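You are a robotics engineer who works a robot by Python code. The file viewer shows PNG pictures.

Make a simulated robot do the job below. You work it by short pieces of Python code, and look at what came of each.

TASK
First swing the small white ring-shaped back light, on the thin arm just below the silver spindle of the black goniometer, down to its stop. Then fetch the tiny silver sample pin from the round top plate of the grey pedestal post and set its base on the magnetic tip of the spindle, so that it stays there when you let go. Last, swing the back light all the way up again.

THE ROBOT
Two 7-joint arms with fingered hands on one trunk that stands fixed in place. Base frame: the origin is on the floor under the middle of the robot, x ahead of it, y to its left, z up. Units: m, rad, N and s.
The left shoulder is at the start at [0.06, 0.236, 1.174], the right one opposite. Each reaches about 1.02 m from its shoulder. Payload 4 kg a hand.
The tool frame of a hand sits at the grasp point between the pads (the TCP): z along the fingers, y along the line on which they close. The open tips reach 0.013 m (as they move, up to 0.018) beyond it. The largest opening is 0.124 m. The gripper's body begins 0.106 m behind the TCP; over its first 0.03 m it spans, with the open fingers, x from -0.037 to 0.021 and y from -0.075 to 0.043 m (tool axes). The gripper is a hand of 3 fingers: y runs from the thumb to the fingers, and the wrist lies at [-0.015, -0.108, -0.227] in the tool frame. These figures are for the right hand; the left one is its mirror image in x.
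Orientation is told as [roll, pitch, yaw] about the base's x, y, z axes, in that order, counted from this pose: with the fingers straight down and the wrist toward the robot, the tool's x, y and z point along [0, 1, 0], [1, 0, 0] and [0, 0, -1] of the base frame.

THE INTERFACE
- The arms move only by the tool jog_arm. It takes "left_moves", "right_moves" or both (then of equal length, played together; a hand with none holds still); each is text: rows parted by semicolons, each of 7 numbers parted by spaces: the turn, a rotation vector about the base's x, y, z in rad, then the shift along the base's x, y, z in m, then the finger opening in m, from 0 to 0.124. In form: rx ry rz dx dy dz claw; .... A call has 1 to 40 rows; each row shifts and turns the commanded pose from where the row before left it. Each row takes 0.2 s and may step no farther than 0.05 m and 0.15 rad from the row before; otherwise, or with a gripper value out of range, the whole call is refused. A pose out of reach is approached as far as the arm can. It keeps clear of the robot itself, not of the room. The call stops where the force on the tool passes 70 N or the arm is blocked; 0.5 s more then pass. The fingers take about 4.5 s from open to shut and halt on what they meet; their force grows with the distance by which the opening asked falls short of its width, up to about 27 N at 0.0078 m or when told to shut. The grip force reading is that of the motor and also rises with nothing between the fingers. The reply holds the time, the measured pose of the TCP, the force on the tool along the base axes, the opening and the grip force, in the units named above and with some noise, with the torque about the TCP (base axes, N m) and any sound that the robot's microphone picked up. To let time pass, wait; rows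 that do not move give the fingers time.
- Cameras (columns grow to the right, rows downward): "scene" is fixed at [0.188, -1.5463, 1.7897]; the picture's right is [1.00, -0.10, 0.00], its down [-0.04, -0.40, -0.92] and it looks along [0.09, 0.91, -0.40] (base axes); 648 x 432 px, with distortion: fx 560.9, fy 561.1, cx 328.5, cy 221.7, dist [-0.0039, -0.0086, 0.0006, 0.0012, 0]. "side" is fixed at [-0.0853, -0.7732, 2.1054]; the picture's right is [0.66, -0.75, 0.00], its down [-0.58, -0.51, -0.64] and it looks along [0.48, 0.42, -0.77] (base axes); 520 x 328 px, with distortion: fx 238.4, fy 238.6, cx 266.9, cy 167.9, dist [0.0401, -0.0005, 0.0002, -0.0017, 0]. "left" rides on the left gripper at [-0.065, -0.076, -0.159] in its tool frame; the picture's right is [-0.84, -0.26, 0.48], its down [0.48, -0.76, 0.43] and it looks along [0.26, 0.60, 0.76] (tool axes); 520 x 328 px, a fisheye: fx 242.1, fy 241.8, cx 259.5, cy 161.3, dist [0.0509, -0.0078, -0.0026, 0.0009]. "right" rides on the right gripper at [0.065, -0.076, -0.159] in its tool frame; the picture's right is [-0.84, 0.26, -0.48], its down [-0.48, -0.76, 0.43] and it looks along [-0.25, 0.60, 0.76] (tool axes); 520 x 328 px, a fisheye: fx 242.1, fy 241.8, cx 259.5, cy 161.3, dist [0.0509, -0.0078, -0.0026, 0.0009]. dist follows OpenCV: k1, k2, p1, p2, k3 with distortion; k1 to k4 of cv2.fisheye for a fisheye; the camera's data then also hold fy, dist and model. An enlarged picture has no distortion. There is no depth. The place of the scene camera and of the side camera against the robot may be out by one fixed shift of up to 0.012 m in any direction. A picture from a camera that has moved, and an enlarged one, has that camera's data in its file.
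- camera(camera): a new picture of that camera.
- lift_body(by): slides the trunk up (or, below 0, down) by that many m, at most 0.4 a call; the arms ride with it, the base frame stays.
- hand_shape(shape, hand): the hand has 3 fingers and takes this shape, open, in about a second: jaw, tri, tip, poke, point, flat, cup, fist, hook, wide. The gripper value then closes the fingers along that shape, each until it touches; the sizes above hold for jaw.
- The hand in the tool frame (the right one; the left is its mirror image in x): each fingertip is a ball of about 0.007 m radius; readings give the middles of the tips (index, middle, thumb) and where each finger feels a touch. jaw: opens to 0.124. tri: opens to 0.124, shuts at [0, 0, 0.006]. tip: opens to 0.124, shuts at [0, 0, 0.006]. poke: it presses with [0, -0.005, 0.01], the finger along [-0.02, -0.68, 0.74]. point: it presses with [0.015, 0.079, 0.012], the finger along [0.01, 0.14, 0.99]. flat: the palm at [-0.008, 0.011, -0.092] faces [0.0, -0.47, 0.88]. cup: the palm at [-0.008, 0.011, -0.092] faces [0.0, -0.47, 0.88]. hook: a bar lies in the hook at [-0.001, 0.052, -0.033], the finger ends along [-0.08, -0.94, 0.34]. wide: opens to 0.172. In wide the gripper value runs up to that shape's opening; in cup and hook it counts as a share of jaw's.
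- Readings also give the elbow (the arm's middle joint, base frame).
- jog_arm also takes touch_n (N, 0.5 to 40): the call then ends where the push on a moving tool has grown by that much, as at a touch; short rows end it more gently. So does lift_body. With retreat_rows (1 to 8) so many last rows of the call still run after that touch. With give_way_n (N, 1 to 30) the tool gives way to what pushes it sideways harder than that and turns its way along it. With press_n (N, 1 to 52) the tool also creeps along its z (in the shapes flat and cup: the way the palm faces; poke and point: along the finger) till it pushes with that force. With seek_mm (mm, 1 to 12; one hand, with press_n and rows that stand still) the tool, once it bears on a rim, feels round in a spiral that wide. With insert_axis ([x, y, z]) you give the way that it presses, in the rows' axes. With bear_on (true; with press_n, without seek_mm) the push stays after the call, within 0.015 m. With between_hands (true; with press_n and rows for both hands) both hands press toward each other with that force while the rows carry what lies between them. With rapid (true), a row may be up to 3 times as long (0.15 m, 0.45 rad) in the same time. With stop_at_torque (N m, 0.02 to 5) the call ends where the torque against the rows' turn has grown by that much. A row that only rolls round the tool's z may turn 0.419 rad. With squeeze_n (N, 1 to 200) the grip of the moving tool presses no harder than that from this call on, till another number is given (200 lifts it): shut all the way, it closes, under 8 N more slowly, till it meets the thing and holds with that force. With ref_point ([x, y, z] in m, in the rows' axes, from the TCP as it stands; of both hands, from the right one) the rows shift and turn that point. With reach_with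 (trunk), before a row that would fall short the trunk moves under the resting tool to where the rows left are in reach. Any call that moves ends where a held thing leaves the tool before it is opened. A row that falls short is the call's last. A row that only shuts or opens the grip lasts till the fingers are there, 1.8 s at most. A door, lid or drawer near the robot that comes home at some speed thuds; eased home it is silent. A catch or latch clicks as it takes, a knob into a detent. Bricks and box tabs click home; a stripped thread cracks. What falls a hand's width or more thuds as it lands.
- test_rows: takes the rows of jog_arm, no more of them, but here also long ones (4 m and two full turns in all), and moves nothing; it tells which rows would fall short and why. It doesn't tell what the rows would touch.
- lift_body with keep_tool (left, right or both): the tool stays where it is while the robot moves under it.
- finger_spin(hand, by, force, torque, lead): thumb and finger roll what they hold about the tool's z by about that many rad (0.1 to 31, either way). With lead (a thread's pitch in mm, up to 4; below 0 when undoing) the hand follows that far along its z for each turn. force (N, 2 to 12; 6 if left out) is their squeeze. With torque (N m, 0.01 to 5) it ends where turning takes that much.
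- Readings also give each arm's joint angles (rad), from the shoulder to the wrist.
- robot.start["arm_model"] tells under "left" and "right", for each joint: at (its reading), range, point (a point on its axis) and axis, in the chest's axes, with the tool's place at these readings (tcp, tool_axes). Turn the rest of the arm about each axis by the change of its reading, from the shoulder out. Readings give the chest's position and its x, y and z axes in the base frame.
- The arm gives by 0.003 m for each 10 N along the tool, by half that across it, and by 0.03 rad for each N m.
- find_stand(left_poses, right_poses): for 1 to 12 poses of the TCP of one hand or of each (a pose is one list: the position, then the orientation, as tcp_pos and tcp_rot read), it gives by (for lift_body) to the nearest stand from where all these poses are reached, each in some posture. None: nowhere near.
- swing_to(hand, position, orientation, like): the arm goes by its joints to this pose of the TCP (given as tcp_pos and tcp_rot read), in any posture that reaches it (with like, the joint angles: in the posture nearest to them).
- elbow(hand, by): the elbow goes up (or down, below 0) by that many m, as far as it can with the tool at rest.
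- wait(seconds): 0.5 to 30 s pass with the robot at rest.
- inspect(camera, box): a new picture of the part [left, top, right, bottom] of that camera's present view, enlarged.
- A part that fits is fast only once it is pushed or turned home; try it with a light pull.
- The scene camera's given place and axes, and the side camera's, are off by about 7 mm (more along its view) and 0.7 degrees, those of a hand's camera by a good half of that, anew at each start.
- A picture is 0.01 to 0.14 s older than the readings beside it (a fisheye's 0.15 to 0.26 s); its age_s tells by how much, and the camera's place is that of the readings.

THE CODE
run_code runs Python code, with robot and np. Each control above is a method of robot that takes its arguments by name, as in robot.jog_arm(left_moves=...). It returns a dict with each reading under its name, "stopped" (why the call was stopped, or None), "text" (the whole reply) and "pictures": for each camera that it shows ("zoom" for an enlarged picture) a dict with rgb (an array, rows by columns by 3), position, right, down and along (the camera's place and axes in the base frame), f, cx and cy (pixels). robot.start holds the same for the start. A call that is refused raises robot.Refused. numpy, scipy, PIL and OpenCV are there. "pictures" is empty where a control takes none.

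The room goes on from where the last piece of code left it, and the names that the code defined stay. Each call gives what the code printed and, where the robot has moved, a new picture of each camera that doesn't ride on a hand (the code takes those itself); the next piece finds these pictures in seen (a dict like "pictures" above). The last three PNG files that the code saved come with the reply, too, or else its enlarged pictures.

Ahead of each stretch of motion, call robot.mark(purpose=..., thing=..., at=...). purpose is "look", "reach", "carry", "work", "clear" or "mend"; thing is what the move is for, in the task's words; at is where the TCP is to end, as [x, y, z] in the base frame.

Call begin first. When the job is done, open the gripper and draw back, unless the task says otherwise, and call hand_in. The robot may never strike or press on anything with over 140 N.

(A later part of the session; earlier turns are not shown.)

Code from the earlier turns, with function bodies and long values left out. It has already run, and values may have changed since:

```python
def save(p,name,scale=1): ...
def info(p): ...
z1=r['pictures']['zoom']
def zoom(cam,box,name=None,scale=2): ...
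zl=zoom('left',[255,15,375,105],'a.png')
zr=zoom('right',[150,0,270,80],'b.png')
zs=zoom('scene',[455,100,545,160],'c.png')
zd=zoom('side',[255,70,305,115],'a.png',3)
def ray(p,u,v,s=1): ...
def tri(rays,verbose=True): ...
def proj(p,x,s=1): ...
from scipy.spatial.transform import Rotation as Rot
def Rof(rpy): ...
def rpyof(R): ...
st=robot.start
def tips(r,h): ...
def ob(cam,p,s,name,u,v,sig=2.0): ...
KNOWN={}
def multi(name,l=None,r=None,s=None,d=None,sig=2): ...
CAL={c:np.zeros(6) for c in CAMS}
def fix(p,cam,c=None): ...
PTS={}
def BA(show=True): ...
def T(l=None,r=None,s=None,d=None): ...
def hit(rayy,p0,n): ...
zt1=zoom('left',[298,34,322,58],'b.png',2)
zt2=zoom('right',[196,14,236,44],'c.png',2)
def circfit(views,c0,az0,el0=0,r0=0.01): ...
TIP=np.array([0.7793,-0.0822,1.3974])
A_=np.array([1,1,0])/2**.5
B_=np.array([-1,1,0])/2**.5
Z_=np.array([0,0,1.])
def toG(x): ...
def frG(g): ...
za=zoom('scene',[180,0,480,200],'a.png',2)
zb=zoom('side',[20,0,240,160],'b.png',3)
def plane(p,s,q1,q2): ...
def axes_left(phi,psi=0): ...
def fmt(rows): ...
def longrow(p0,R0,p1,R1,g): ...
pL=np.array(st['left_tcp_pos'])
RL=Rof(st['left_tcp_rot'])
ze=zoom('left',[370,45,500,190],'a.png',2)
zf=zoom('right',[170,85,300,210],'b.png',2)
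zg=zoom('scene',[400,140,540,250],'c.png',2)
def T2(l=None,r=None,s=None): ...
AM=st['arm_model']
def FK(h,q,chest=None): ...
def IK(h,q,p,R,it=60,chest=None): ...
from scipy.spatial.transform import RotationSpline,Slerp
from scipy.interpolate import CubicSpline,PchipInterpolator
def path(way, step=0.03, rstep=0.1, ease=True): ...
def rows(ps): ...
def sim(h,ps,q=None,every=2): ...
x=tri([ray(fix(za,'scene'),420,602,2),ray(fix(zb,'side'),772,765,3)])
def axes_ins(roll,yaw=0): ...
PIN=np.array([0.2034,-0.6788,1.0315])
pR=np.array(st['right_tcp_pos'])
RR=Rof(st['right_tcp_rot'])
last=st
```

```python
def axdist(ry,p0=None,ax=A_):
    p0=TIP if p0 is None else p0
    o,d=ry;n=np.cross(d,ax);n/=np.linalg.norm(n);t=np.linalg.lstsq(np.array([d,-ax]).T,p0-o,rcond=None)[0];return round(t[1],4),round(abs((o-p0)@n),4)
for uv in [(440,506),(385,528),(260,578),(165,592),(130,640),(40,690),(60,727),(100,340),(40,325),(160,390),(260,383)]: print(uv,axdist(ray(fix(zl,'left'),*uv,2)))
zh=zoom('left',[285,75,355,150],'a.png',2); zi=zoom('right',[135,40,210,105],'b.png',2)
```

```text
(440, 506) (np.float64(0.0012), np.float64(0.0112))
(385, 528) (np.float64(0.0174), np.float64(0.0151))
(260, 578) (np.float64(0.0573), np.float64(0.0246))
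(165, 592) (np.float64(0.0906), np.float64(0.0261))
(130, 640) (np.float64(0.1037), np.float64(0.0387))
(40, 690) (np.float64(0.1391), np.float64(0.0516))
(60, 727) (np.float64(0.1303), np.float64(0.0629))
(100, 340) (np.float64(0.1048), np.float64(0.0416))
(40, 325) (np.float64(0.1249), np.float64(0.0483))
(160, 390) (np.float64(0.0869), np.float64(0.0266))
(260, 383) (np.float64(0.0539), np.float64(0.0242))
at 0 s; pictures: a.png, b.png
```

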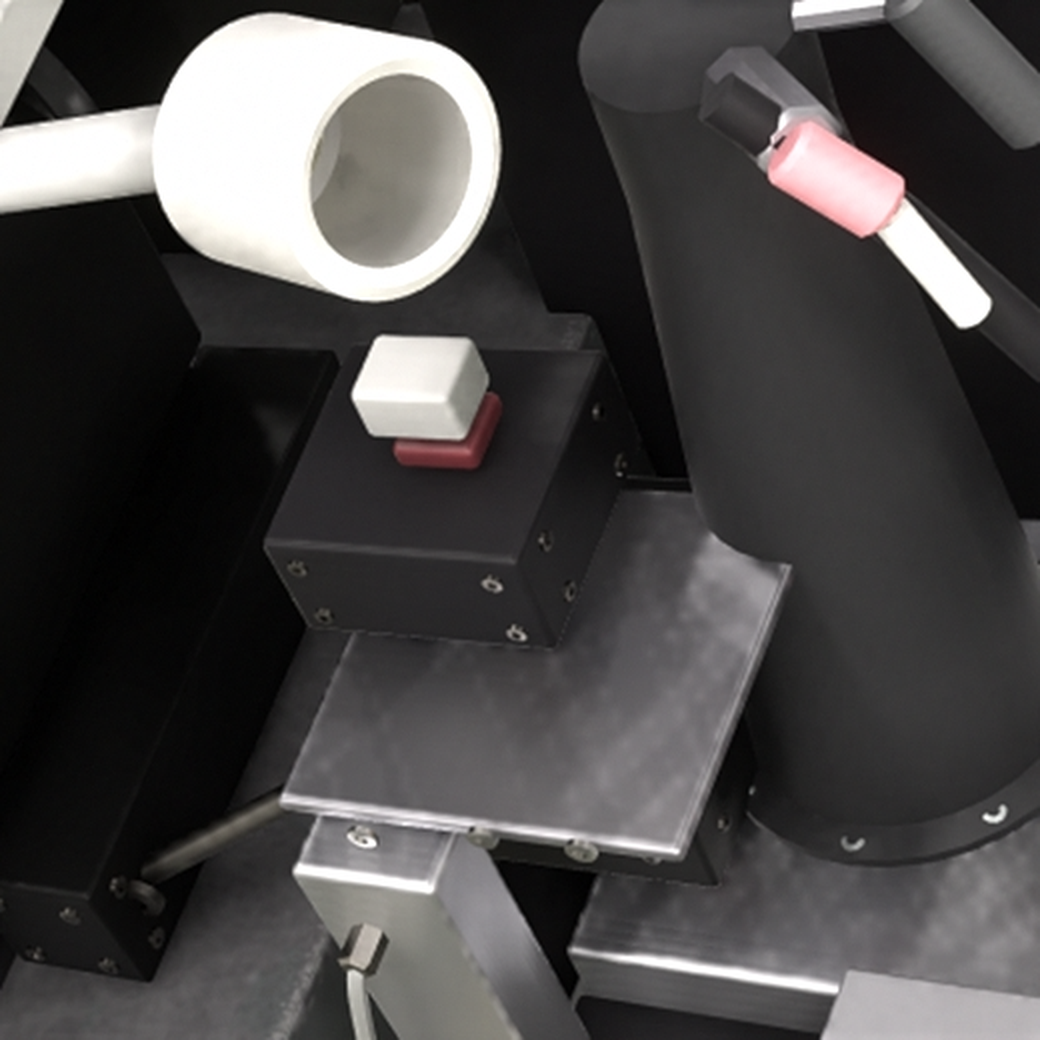

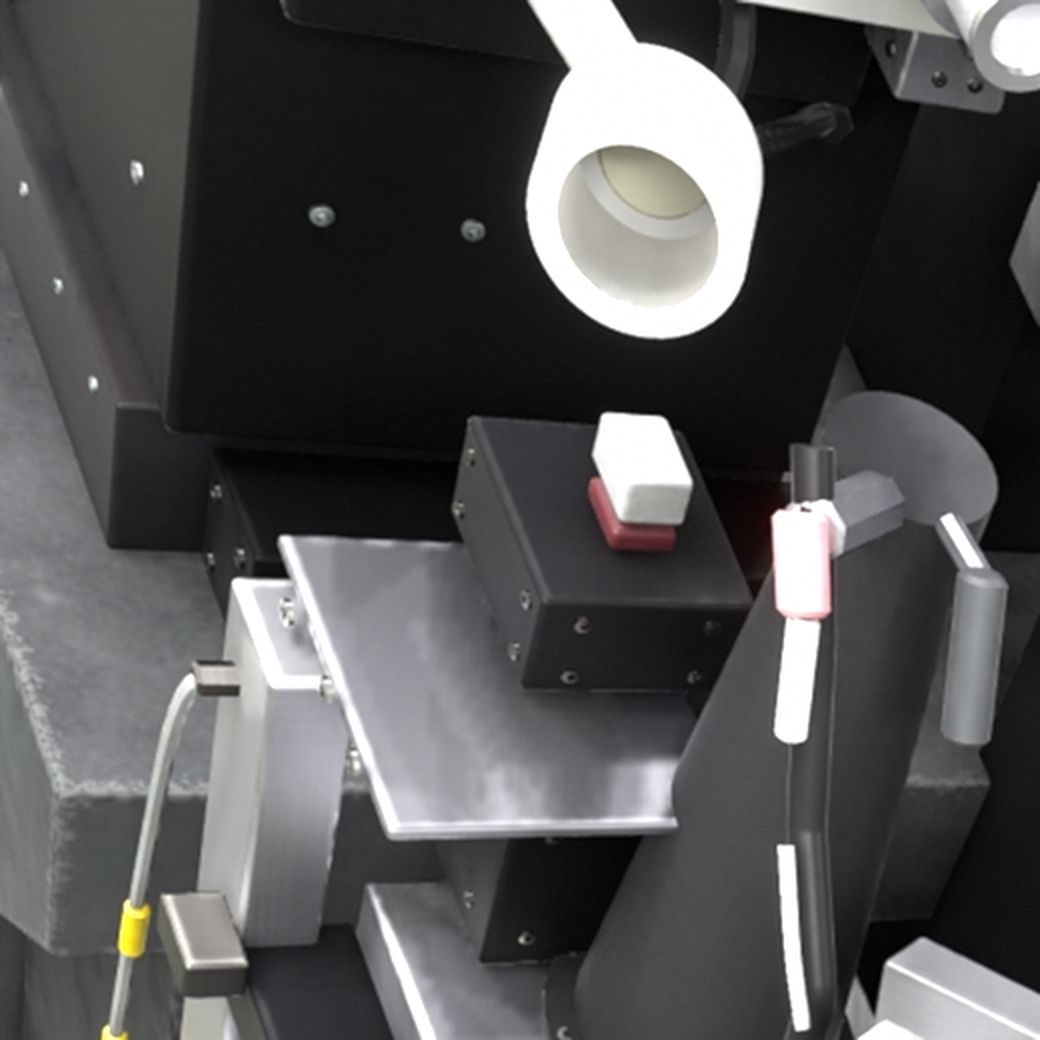

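```python
for nm,l,r_ in [('box far',(265,542),(470,418)),('box near',(516,560),(543,602)),('plate far',(281,800),(282,538)),('plate near',(683,851),(390,830)),('white far',(354,392),(603,416)),('white near',(452,398),(633,486)),('white in',(468,340),(690,486)),('dark beam',(197,347),(216,450))]:
    x,e=tri([ray(fix(zh,'left'),*l,2),ray(fix(zi,'right'),*r_,2)]);print(nm,toG(x),e)
x,e=tri([ray(fix(zr,'right'),129,614,2),ray(fix(zd,'side'),511,747,3)]);print('panel',toG(x),e)
x,e=T(l=(160,973),r=(129,614));print(toG(x),e)
for uv in [(165,430),(205,10),(285,15)]:print(toG(hit(ray(fix(zi,'right'),*uv,2),x,A_)))
```

```text
box far [ 0.0618  0.0604 -0.1586] [0.0001 0.0001]
box near [ 0.0094  0.06   -0.1592] [0.0003 0.0003]
plate far [ 0.0537  0.0996 -0.1893] [0.0001 0.0001]
plate near [-0.0296  0.1002 -0.1874] [0.0001 0.0001]
white far [ 0.043   0.0401 -0.1374] [0.0003 0.0003]
white near [ 0.0235  0.0396 -0.1383] [0.0001 0.0001]
white in [ 0.026   0.0255 -0.1396] [0.0002 0.0002]
dark beam [-0.026   0.1353 -0.0433] [0.0336 0.0336]
panel [ 0.2128  0.0433 -0.2365] [0. 0.]
[ 0.1348  0.0672 -0.1588] [0.0107 0.0107]
[ 0.1348  0.1004 -0.2388]
[ 0.1348  0.0992 -0.1223]
[ 0.1348  0.0834 -0.1206]
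at 0 s; pictures: none, as the robot has not moved
```

```python
PIV=np.array([-0.0593,-0.0609]); RAD=0.1112; AR=0.066
dz=-0.23
last=dict(st); last['chest position']=np.array(st['chest position'])+[0,0,dz]
for phi,psi in [(25,0),(25,5),(30,3)]:
    R1=axes_left(np.radians(phi),np.radians(psi)); g=frG([AR,0.052,-0.0605+0.018])-R1@[0,0.021,0.005]
    ps=path([(pL+[0,0,dz],RL,0.124),(g+B_*0.06,R1,0.028),(g,R1,0.028),(g+[0,0,-0.06],axes_left(np.radians(38),np.radians(psi)),0.028)]);print(dz,phi,psi,g);sim('left',ps,every=2)
last=st
```

```text
-0.23 25 0 [0.7797 0.0107 1.338 ]
0 [-0.84  0.07  0.06  1.33 -0.7   1.54  0.74] elb [0.103 0.322 1.333] wr [0.326 0.091 1.525] 0.0
2 [-0.81  0.03  0.04  1.38 -0.69  1.4   0.68] elb [0.093 0.337 1.33 ] wr [0.329 0.115 1.515] 0.0
4 [-0.76 -0.06 -0.02  1.5  -0.65  1.09  0.55] elb [0.072 0.363 1.323] wr [0.34  0.164 1.49 ] 0.0
6 [-0.72 -0.11 -0.12  1.59 -0.51  0.75  0.33] elb [0.059 0.38  1.317] wr [0.361 0.211 1.457] 0.0
8 [-0.77 -0.11 -0.31  1.64 -0.14  0.45 -0.11] elb [0.063 0.386 1.315] wr [0.395 0.249 1.42 ] 0.0
10 [-1.02 -0.05 -0.69  1.64  0.75  0.35 -1.03] elb [0.088 0.376 1.318] wr [0.441 0.273 1.385] 0.0
12 [-1.    0.12 -0.85  1.57  1.5   0.57 -1.7 ] elb [0.126 0.326 1.329] wr [0.495 0.276 1.356] 0.0
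14 [-0.87  0.31 -0.83  1.44  1.79  0.75 -1.87] elb [0.178 0.275 1.325] wr [0.551 0.255 1.339] 0.0
16 [-0.79  0.49 -0.79  1.26  1.93  0.78 -1.86] elb [0.229 0.23  1.307] wr [0.601 0.212 1.335] 0.0
18 [-0.78  0.56 -0.82  1.18  1.76  0.75 -1.67] elb [0.248 0.21  1.297] wr [0.618 0.193 1.338] 0.0
20 [-0.8   0.57 -0.86  1.2   1.63  0.76 -1.57] elb [0.245 0.206 1.298] wr [0.617 0.195 1.333] 0.0
-0.23 25 5 [0.7789 0.0099 1.338 ]
0 [-0.84  0.07  0.06  1.33 -0.7   1.54  0.74] elb [0.103 0.322 1.333] wr [0.326 0.091 1.525] 0.0
2 [-0.82  0.03  0.04  1.38 -0.7   1.4   0.69] elb [0.094 0.336 1.33 ] wr [0.329 0.113 1.515] 0.0
4 [-0.76 -0.05 -0.01  1.49 -0.68  1.1   0.58] elb [0.074 0.361 1.324] wr [0.34  0.158 1.49 ] 0.0
6 [-0.72 -0.11 -0.1   1.59 -0.59  0.76  0.41] elb [0.06  0.378 1.318] wr [0.359 0.201 1.457] 0.0
8 [-0.74 -0.11 -0.25  1.66 -0.33  0.43  0.08] elb [0.063 0.383 1.316] wr [0.39  0.236 1.42 ] 0.0
10 [-1.04 -0.06 -0.66  1.66  0.55  0.24 -0.84] elb [0.086 0.377 1.318] wr [0.433 0.257 1.384] 0.0
12 [-1.12  0.11 -0.93  1.61  1.57  0.45 -1.78] elb [0.118 0.327 1.33 ] wr [0.484 0.258 1.356] 0.0
14 [-0.98  0.31 -0.92  1.49  1.89  0.65 -1.96] elb [0.166 0.268 1.329] wr [0.538 0.237 1.339] 0.0
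16 [-0.89  0.48 -0.88  1.32  2.02  0.69 -1.94] elb [0.214 0.219 1.313] wr [0.586 0.194 1.335] 0.0
18 [-0.87  0.55 -0.89  1.24  1.82  0.65 -1.72] elb [0.231 0.201 1.305] wr [0.602 0.177 1.338] 0.0
20 [-0.89  0.56 -0.92  1.26  1.67  0.66 -1.6 ] elb [0.229 0.198 1.305] wr [0.601 0.179 1.333] 0.0
-0.23 30 3 [0.7782 0.0112 1.3392]
0 [-0.84  0.07  0.06  1.33 -0.7   1.54  0.74] elb [0.103 0.322 1.333] wr [0.326 0.091 1.525] 0.0
2 [-0.81  0.03  0.04  1.38 -0.7   1.4   0.68] elb [0.094 0.336 1.33 ] wr [0.331 0.114 1.515] 0.0
4 [-0.75 -0.05 -0.02  1.48 -0.65  1.09  0.54] elb [0.076 0.36  1.324] wr [0.346 0.161 1.491] 0.0
6 [-0.71 -0.09 -0.11  1.57 -0.51  0.75  0.32] elb [0.065 0.374 1.32 ] wr [0.369 0.207 1.458] 0.0
8 [-0.73 -0.08 -0.28  1.61 -0.13  0.45 -0.12] elb [0.072 0.376 1.319] wr [0.406 0.243 1.422] 0.0
10 [-0.82  0.   -0.51  1.59  0.74  0.36 -1.02] elb [0.099 0.36  1.323] wr [0.453 0.262 1.39 ] 0.0
12 [-0.73  0.15 -0.53  1.5   1.37  0.49 -1.61] elb [0.142 0.325 1.325] wr [0.507 0.26  1.368] 0.0
14 [-0.66  0.31 -0.5   1.35  1.59  0.57 -1.75] elb [0.195 0.287 1.318] wr [0.562 0.231 1.359] 0.0
16 [-0.64  0.46 -0.5   1.17  1.59  0.56 -1.67] elb [0.238 0.25  1.302] wr [0.602 0.19  1.359] 0.0
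18 [-0.66  0.48 -0.54  1.21  1.48  0.56 -1.58] elb [0.24  0.244 1.302] wr [0.607 0.185 1.341] 0.0
19 [-0.67  0.47 -0.54  1.24  1.46  0.56 -1.58] elb [0.239 0.245 1.302] wr [0.606 0.186 1.334] 0.0
at 0 s; pictures: none, as the robot has not moved
```

```python
def show(r,h):
    print('t',r['t'],'stopped',r['stopped'])
    for k in ['tcp_pos','tcp_rot','contact_force','moment','finger_gap','grip_force','fingertips','joint angles','elbow']: print(' ',k,r.get(h+'_'+k))
    print('  tipsG',np.round(toG(tips(r,h)),4).tolist(),'chest',r.get('chest position'))
    for k in r:
        if k not in st and k!='pictures': print('  +',k,r[k])
CMD={'left':[pL,RL,0.124],'right':[pR,RR,0.124]}
R1=axes_left(np.radians(28),np.radians(3)); g=frG([AR,0.052,-0.0605+0.019])-R1@[0,0.021,0.005]
pre=g+B_*0.055
robot.mark(purpose='reach',thing='back light',at=[float(v) for v in pre])
last=r=robot.lift_body(by=-0.22); show(r,'left'); print(r['right_tcp_pos'])
for h in CMD: CMD[h][0]=CMD[h][0]+[0,0,-0.22]
Rm=Slerp([0,1],Rot.from_matrix([RL,R1]))(0.3).as_matrix()
ps=path([tuple(CMD['left']),(np.array([0.60,0.072,1.318]),Rm,0.075),(pre,R1,0.028)],step=0.025,rstep=0.1)
sim('left',ps);print(robot.test_rows(left_moves=fmt(rows(ps)))['text'])
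```

```text
t 3.3 stopped None
  tcp_pos [0.4338, 0.0754, 1.3087]
  tcp_rot [-0.001, 0.001, -0.001]
  contact_force [-0.1, -0.4, 0.7]
  moment [0.02, -0.01, 0.03]
  finger_gap 0.1236
  grip_force 0.0
  fingertips [[-0.0078, 0.0687, 0.0047], [0.0083, 0.0688, 0.0051], [0.0002, -0.0688, 0.0019]]
  joint angles [-0.859, 0.075, 0.047, 1.323, -0.702, 1.546, 0.733]
  elbow [0.1029, 0.3214, 1.3406]
  tipsG [[-0.0899, 0.3016, -0.0935], [-0.0784, 0.3129, -0.0939], [-0.1813, 0.4046, -0.0905]] chest [0.0002, 0.0003, 0.9536]
[0.3599, -0.2559, 1.3235]
0 [-0.86  0.08  0.05  1.32 -0.7   1.54  0.73] elb [0.103 0.321 1.342] wr [0.326 0.091 1.535] 0.0
2 [-0.83  0.09  0.03  1.31 -0.69  1.46  0.69] elb [0.109 0.319 1.342] wr [0.343 0.098 1.53 ] 0.0
4 [-0.78  0.12 -0.    1.28 -0.67  1.31  0.6 ] elb [0.122 0.313 1.341] wr [0.379 0.111 1.522] 0.0
6 [-0.72  0.16 -0.02  1.25 -0.63  1.15  0.51] elb [0.135 0.308 1.34 ] wr [0.412 0.124 1.511] 0.0
8 [-0.65  0.17 -0.03  1.26 -0.57  0.96  0.42] elb [0.145 0.308 1.337] wr [0.439 0.14  1.496] 0.0
10 [-0.58  0.17 -0.03  1.3  -0.47  0.73  0.29] elb [0.15  0.314 1.335] wr [0.461 0.16  1.472] 0.0
12 [-0.46  0.17  0.02  1.36 -0.26  0.48  0.05] elb [0.155 0.324 1.332] wr [0.483 0.182 1.441] 0.0
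14 [-0.16  0.2   0.29  1.4   0.2   0.27 -0.5 ] elb [0.171 0.34  1.323] wr [0.509 0.204 1.406] 0.0
16 [ 0.35  0.34  0.9   1.41  0.67  0.16 -1.19] elb [0.217 0.385 1.29 ] wr [0.543 0.221 1.369] 0.0
18 [ 0.49  0.49  1.15  1.39  0.68  0.13 -1.39] elb [0.252 0.412 1.256] wr [0.563 0.229 1.351] 0.0
every row is in reach
left fingertips at the last pose, as now bent (base frame): [[0.762, 0.019, 1.399], [0.773, 0.032, 1.399], [0.717, 0.07, 1.278]]
at 3 s; pictures: scene, side
```

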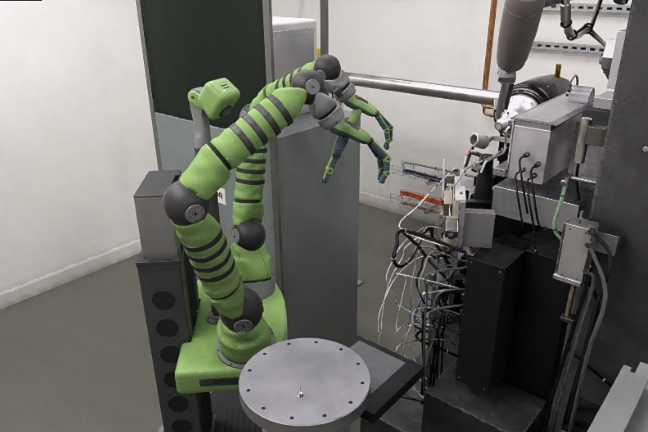

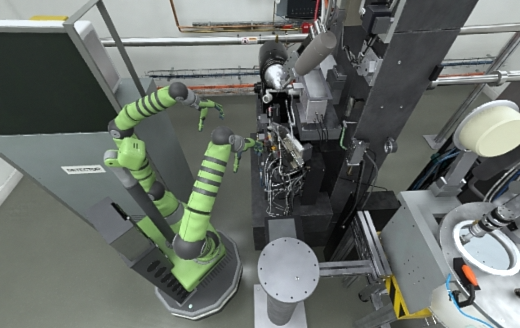

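```python
R1=axes_left(np.radians(28),np.radians(0)); g=frG([AR,0.052,-0.0605+0.019])-R1@[0,0.021,0.005]
pre=g+B_*0.055
for pm,Rm in [([0.62,0.05,1.305],axes_left(np.radians(68),np.radians(8))),([0.60,0.04,1.31],axes_left(np.radians(65),np.radians(10)))]:
    ps=path([tuple(CMD['left']),(np.array(pm),Rm,0.07),(pre,R1,0.028)],step=0.025,rstep=0.09)
    sim('left',ps);print(robot.test_rows(left_moves=fmt(rows(ps)))['text'])
```

```text
0 [-0.86  0.08  0.05  1.32 -0.7   1.54  0.73] elb [0.103 0.321 1.342] wr [0.326 0.091 1.535] 0.0
2 [-0.83  0.08  0.03  1.33 -0.67  1.44  0.65] elb [0.107 0.321 1.341] wr [0.342 0.099 1.528] 0.0
4 [-0.76  0.1   0.    1.32 -0.57  1.25  0.44] elb [0.117 0.319 1.34 ] wr [0.378 0.116 1.516] 0.0
6 [-0.68  0.14 -0.01  1.28 -0.43  1.09  0.2 ] elb [0.133 0.314 1.339] wr [0.417 0.135 1.503] 0.0
8 [-0.58  0.18 -0.    1.25 -0.26  0.96 -0.05] elb [0.152 0.311 1.335] wr [0.454 0.155 1.49 ] 0.0
10 [-0.48  0.21  0.03  1.23 -0.07  0.84 -0.28] elb [0.168 0.312 1.331] wr [0.486 0.176 1.472] 0.0
12 [-0.37  0.23  0.08  1.25  0.14  0.68 -0.51] elb [0.178 0.32  1.326] wr [0.509 0.197 1.448] 0.0
14 [-0.22  0.24  0.19  1.3   0.42  0.52 -0.8 ] elb [0.186 0.332 1.32 ] wr [0.527 0.215 1.418] 0.0
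16 [ 0.    0.28  0.41  1.34  0.82  0.4  -1.23] elb [0.202 0.35  1.309] wr [0.547 0.228 1.385] 0.0
18 [ 0.21  0.35  0.66  1.35  1.18  0.35 -1.67] elb [0.226 0.371 1.291] wr [0.568 0.237 1.357] 0.0
19 [ 0.24  0.37  0.71  1.35  1.24  0.35 -1.75] elb [0.232 0.376 1.286] wr [0.574 0.238 1.351] 0.0
every row is in reach
left fingertips at the last pose, as now bent (base frame): [[0.761, 0.019, 1.399], [0.773, 0.031, 1.399], [0.719, 0.072, 1.278]]
0 [-0.86  0.08  0.05  1.32 -0.7   1.54  0.73] elb [0.103 0.321 1.342] wr [0.326 0.091 1.535] 0.0
2 [-0.83  0.07  0.04  1.34 -0.68  1.44  0.66] elb [0.104 0.323 1.341] wr [0.337 0.097 1.528] 0.0
4 [-0.78  0.08  0.01  1.35 -0.61  1.24  0.49] elb [0.11  0.323 1.34 ] wr [0.363 0.111 1.515] 0.0
6 [-0.72  0.1  -0.01  1.35 -0.49  1.05  0.28] elb [0.119 0.322 1.339] wr [0.395 0.128 1.5  ] 0.0
8 [-0.64  0.13 -0.01  1.34 -0.32  0.88  0.04] elb [0.131 0.321 1.338] wr [0.427 0.148 1.484] 0.0
10 [-0.54  0.15  0.    1.34 -0.11  0.72 -0.22] elb [0.143 0.323 1.335] wr [0.459 0.17  1.464] 0.0
12 [-0.4   0.17  0.06  1.37  0.18  0.55 -0.53] elb [0.156 0.328 1.331] wr [0.487 0.192 1.436] 0.0
14 [-0.19  0.21  0.22  1.38  0.61  0.42 -0.97] elb [0.175 0.338 1.323] wr [0.517 0.213 1.404] 0.0
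16 [ 0.07  0.29  0.48  1.38  1.1   0.37 -1.53] elb [0.206 0.356 1.305] wr [0.552 0.23  1.369] 0.0
18 [ 0.17  0.35  0.59  1.35  1.31  0.38 -1.78] elb [0.228 0.367 1.292] wr [0.574 0.238 1.351] 0.0
every row is in reach
left fingertips at the last pose, as now bent (base frame): [[0.761, 0.019, 1.399], [0.773, 0.031, 1.399], [0.719, 0.072, 1.278]]
at 3 s; pictures: scene, side
```

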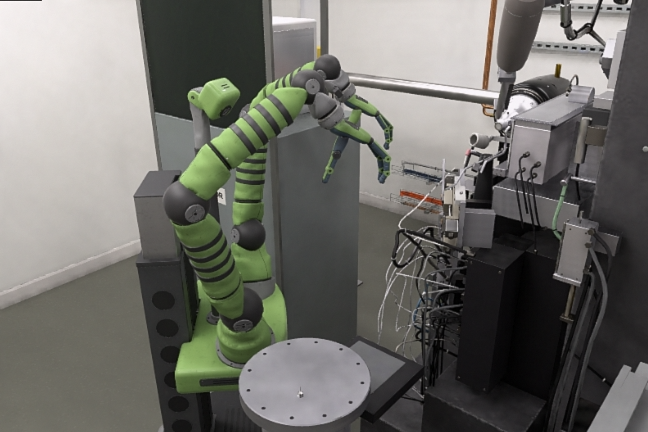

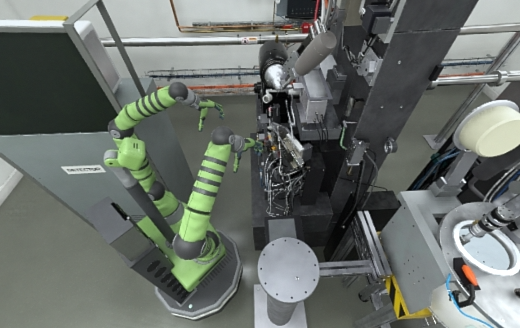

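```python
def go(h,ps,quiet=False,**kw):
    global last
    r=robot.jog_arm(**{h+'_moves':fmt(rows(ps))},**kw); last=r
    if r['stopped']: CMD[h]=[np.array(r[h+'_tcp_pos']),Rof(r[h+'_tcp_rot']),ps[-1][2]]; print(r['text'][:400])
    else: CMD[h]=list(ps[-1])
    if not quiet: show(r,h)
    print('  err',np.array(r[h+'_tcp_pos'])-ps[-1][0],Rot.from_matrix(Rof(r[h+'_tcp_rot'])@ps[-1][1].T).as_rotvec())
    return r
ps=path([tuple(CMD['left']),(np.array([0.62,0.05,1.305]),axes_left(np.radians(68),np.radians(8)),0.07),(pre,R1,0.028)],step=0.025,rstep=0.09)
robot.mark(purpose='reach',thing='back light',at=[float(v) for v in pre])
r=go('left',ps[:14])
save(robot.camera(camera='left')['pictures']['left'],'a.png',2)
```

```text
t 7.3 stopped None
  tcp_pos [0.6733, 0.0463, 1.3148]
  tcp_rot [0.006, -0.637, -0.731]
  contact_force [-0.5, -0.1, 0.3]
  moment [-0.02, 0.0, 0.02]
  finger_gap 0.0523
  grip_force 0.1
  fingertips [[-0.0089, 0.0332, 0.0046], [0.0091, 0.0326, 0.0048], [0.001, -0.0343, 0.0073]]
  joint angles [-0.284, 0.227, 0.148, 1.283, 0.255, 0.595, -0.634]
  elbow [0.1825, 0.3287, 1.323]
  tipsG [[0.0087, 0.1359, -0.0666], [0.0266, 0.1373, -0.067], [0.0157, 0.1891, -0.1089]] chest [0.0006, 0.0004, 0.9535]
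  + left joints allow a turn about the tool's z of [1.047, -2.094]
  err [ 0.0004 -0.0015 -0.0004] [-0.0002 -0.0025  0.0042]
at 7 s; pictures: scene, side, a.png
```

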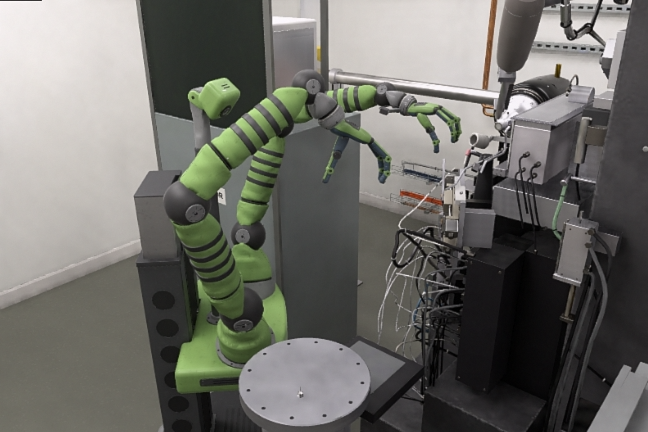

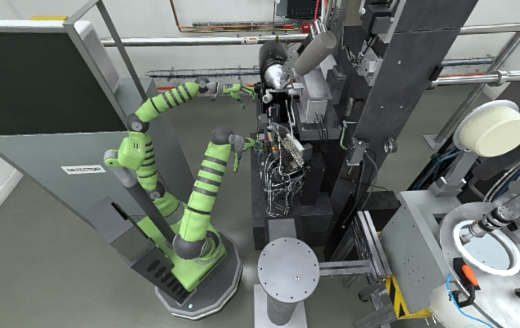

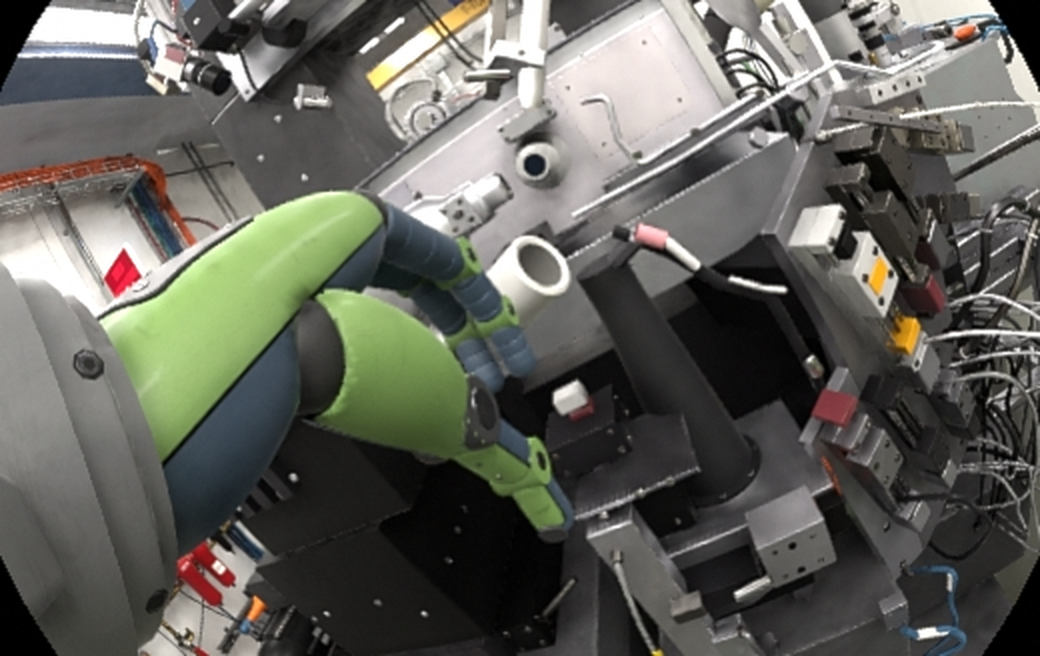

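```python
r_a=last
zl2=zoom('left',[220,35,340,150],'a.png',2)
save(robot.camera(camera='right')['pictures']['right'],'b.png',2)
zs2=zoom('scene',[400,85,520,165],'c.png',2)
for n in ['tip','ring','cryoscrew','tubeend','tubescrew','pinkbot','tube2end']: print(n,proj(fix(zl2,'left'),PTS[n],2))
print([proj(fix(zs2,'scene'),t,2) for t in tips(last,'left')])
```

```text
tip [278.3223 567.358 ]
ring [423.6953 887.3263]
cryoscrew [343.3341 -31.0041]
tubeend [543.5608 700.3064]
tubescrew [819.3946 434.058 ]
pinkbot [926.6036 782.9993]
tube2end [584.2286 204.4478]
[array([574.6292, 608.8858]), array([601.8672, 595.4288]), array([404.7281, 717.6684])]
at 7 s; pictures: a.png, b.png, c.png
```

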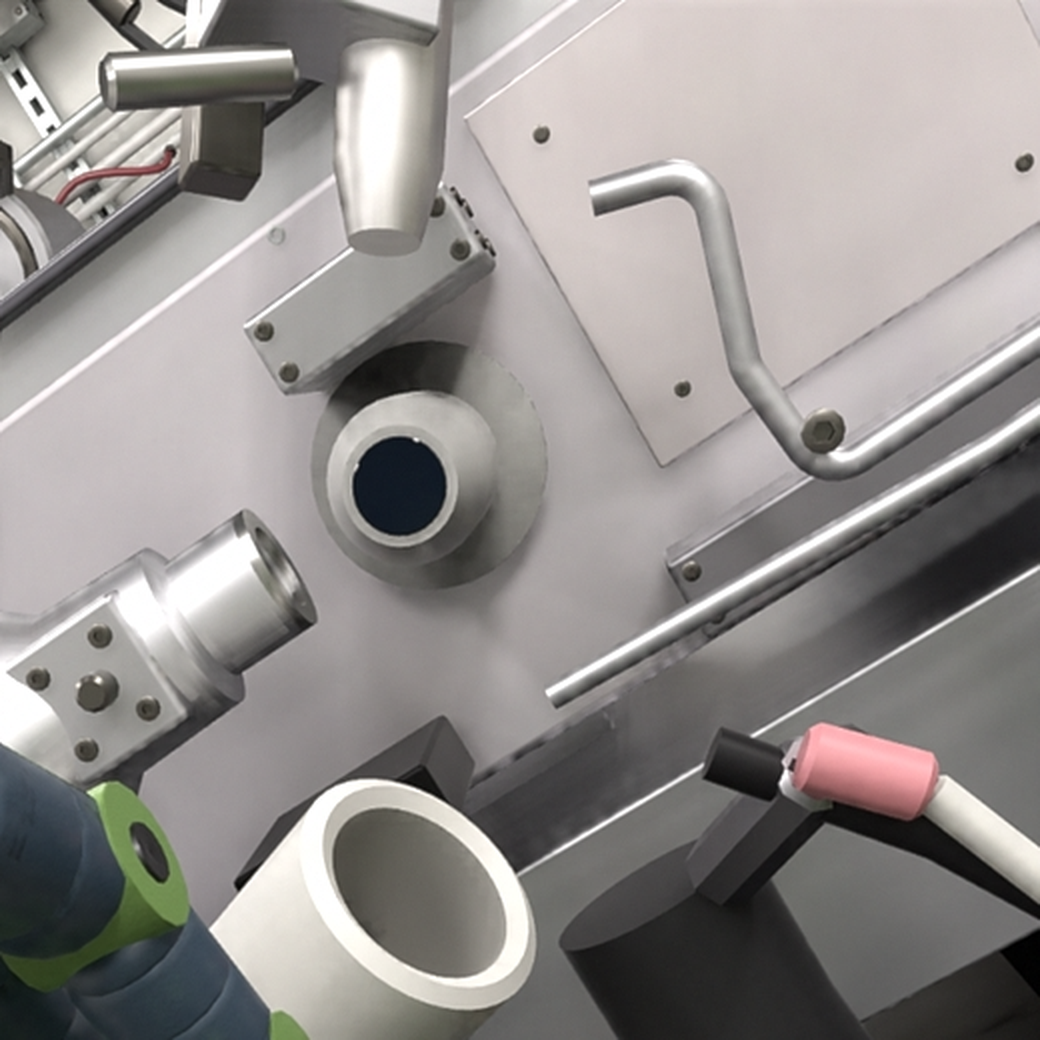

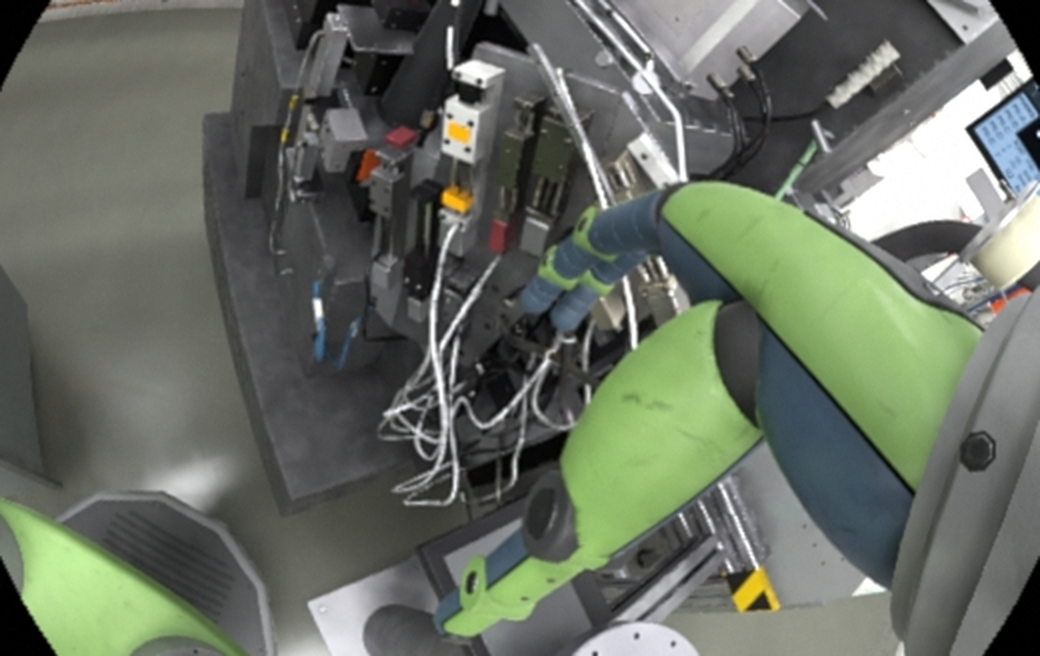

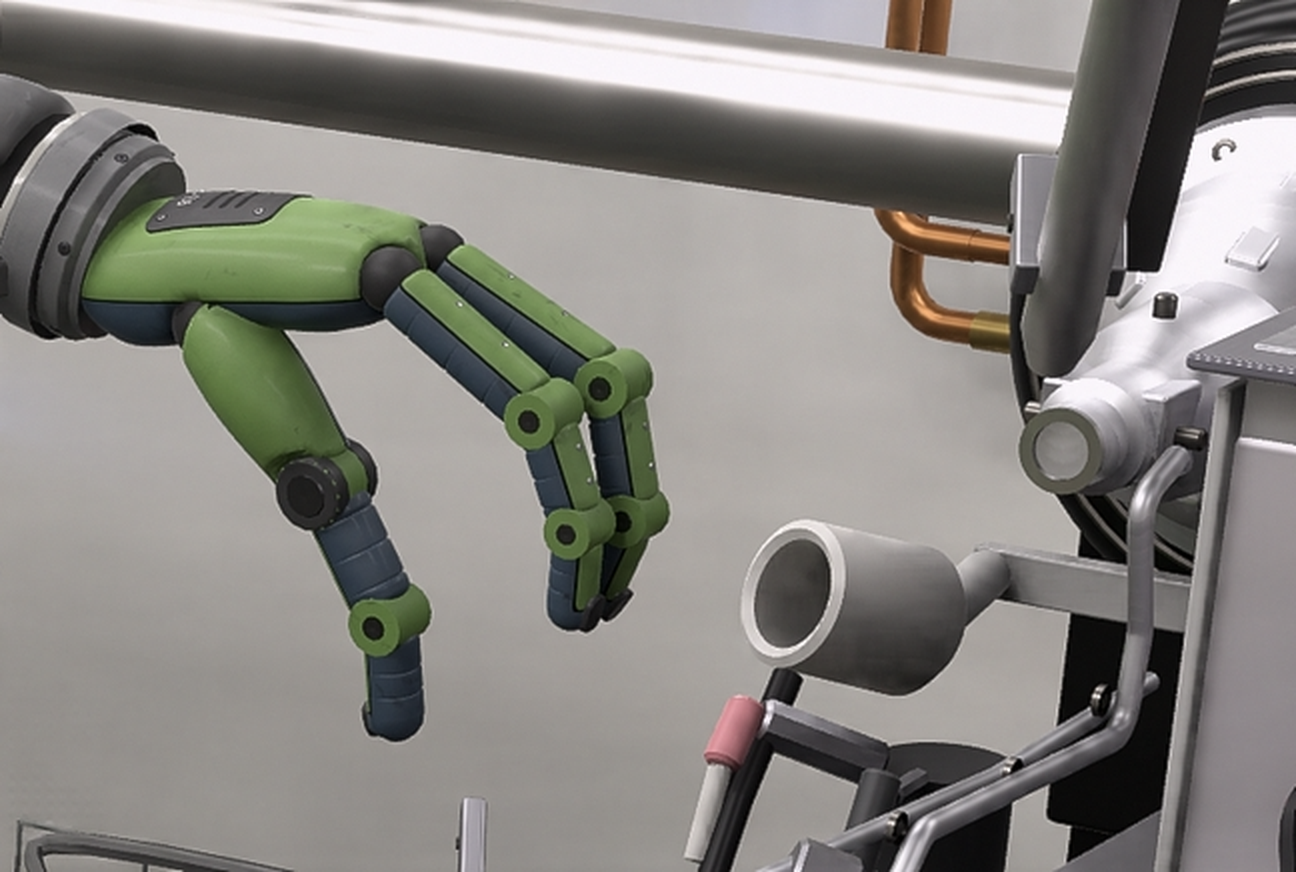

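```python
for n,uv,sg in [('tip',(281,566),2),('ring',(420,893),3),('tubeend',(549,698),5),('tubescrew',(823,430),4),('tube2end',(591,198),6)]: ob('left',zl2,2,n,*uv,sg)
multi('lens',(573,314),(755,570),sig=3); ob('left',zl2,2,'lens',399,486,2)
ob('left',zt1,2,'sc1',171,619,3);ob('right',zt2,2,'sc1',250,260,3);ob('left',zl2,2,'sc1',37,678,2)
ob('left',zt1,2,'sc2',261,608,3);ob('right',zt2,2,'sc2',286,332,3);ob('left',zl2,2,'sc2',99,635,2)
for n,t in zip('imt',tips(last,'left')): KNOWN['l'+n+'1']=(t,0.0005)
ob('scene',zs2,2,'lt1',397,714,3); ob('scene',zs2,2,'li1',574,604,3)
BA(False); print(PTS['tip'],toG(PTS['tip']),CAL)
ps=path([tuple(CMD['left']),(pre,R1,0.028),(g+B_*0.025,R1,0.028),(g,R1,0.028)],step=0.016,rstep=0.085)
print(np.array([toG(p+R@[0,0.021,0.005]) for p,R,_ in ps]));sim('left',ps)
robot.mark(purpose='reach',thing='back light',at=[float(v) for v in g])
r=go('left',ps)
zoom('left',[205,110,315,220],'a.png',2);zoom('side',[240,70,300,115],'b.png',3);zoom('scene',[440,90,545,165],'c.png',2)
```

```text
[ 0.7797 -0.0824  1.3973] [ 0.0001 -0.0005 -0.0001] {'scene': array([-0.0004,  0.0005,  0.0035, -0.0072, -0.0099,  0.0046]), 'side': array([-0.0005,  0.0033, -0.0076, -0.0003, -0.0039,  0.0048]), 'left': array([ 0.0023,  0.0016, -0.0055,  0.0104,  0.0032, -0.0023]), 'right': array([ 0.0006, -0.0021,  0.0019, -0.0045, -0.0048, -0.001 ])}
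[[ 0.0177  0.1473 -0.0738]
 [ 0.0219  0.1456 -0.071 ]
 [ 0.0303  0.1422 -0.0656]
 [ 0.0416  0.137  -0.058 ]
 [ 0.0515  0.1309 -0.0513]
 [ 0.0594  0.1231 -0.0459]
 [ 0.0646  0.1129 -0.0424]
 [ 0.0666  0.0995 -0.0411]
 [ 0.0663  0.0838 -0.0413]
 [ 0.0658  0.068  -0.0416]
 [ 0.0659  0.0573 -0.0416]
 [ 0.066   0.052  -0.0415]]
0 [-0.28  0.23  0.15  1.28  0.26  0.6  -0.63] elb [0.182 0.327 1.323] wr [0.518 0.206 1.434] 0.0
2 [-0.19  0.23  0.22  1.31  0.43  0.52 -0.81] elb [0.185 0.336 1.32 ] wr [0.526 0.22  1.419] 0.0
4 [ 0.06  0.26  0.46  1.36  0.89  0.41 -1.31] elb [0.198 0.357 1.309] wr [0.545 0.24  1.383] 0.0
6 [ 0.23  0.35  0.67  1.36  1.23  0.36 -1.72] elb [0.225 0.374 1.291] wr [0.568 0.241 1.354] 0.0
8 [ 0.17  0.42  0.66  1.29  1.2   0.33 -1.72] elb [0.252 0.364 1.28 ] wr [0.59  0.222 1.351] 0.0
10 [ 0.08  0.48  0.6   1.2   1.12  0.32 -1.65] elb [0.273 0.347 1.273] wr [0.609 0.203 1.351] 0.0
11 [ 0.06  0.49  0.59  1.19  1.11  0.32 -1.64] elb [0.277 0.344 1.271] wr [0.612 0.199 1.351] 0.0
t: 9.1
left_tcp_pos: [0.6854, 0.042, 1.3288]
left_tcp_rot: [0.004, -0.765, -0.754]
left_contact_force: [0.5, 0.1, -0.3]
left_moment: [0.02, 0.01, -0.06]
left_finger_gap: 0.0195
left_grip_force: 14.8
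left_shape: jaw
left_fingertips: [[-0.0079, 0.0125, 0.0013], [0.009, 0.0177, 0.0027], [-0.0006, -0.0043, 0.0094]]
left_joint angles: [-0.154, 0.232, 0.257, 1.319, 0.503, 0.496, -0.883]
left_elbow: [0.1
t 9.1 stopped stopped in row 5 (left hand): the arm was blocked (forearm on something outside); the commanded pose is now the measured one
  tcp_pos [0.6854, 0.042, 1.3288]
  tcp_rot [0.004, -0.765, -0.754]
  contact_force [0.5, 0.1, -0.3]
  moment [0.02, 0.01, -0.06]
  finger_gap 0.0195
  grip_force 14.8
  fingertips [[-0.0079, 0.0125, 0.0013], [0.009, 0.0177, 0.0027], [-0.0006, -0.0043, 0.0094]]
  joint angles [-0.154, 0.232, 0.257, 1.319, 0.503, 0.496, -0.883]
  elbow [0.1859, 0.339, 1.3173]
  tipsG [[0.0138, 0.144, -0.0609], [0.0309, 0.1399, -0.0583], [0.021, 0.1508, -0.0784]] chest [-0.0015, -0.004, 0.9546]
  + left joints allow a turn about the tool's z of [1.047, -0.349]
  + the left forearm leant on something, up to 71 N 
  + hardest press of base, trunk or arm so far 68 N
  + stops so far 1
  + stopped in row 5 (left hand) the arm was blocked (forearm on something outside); the commanded pose is now the measured one
  err [-0.0937  0.0307 -0.0109] [0.2224 0.226  0.0343]
at 10 s; hardest press of base, trunk or arm so far: 68 N; pictures: scene, side, a.png, b.png, c.png
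```

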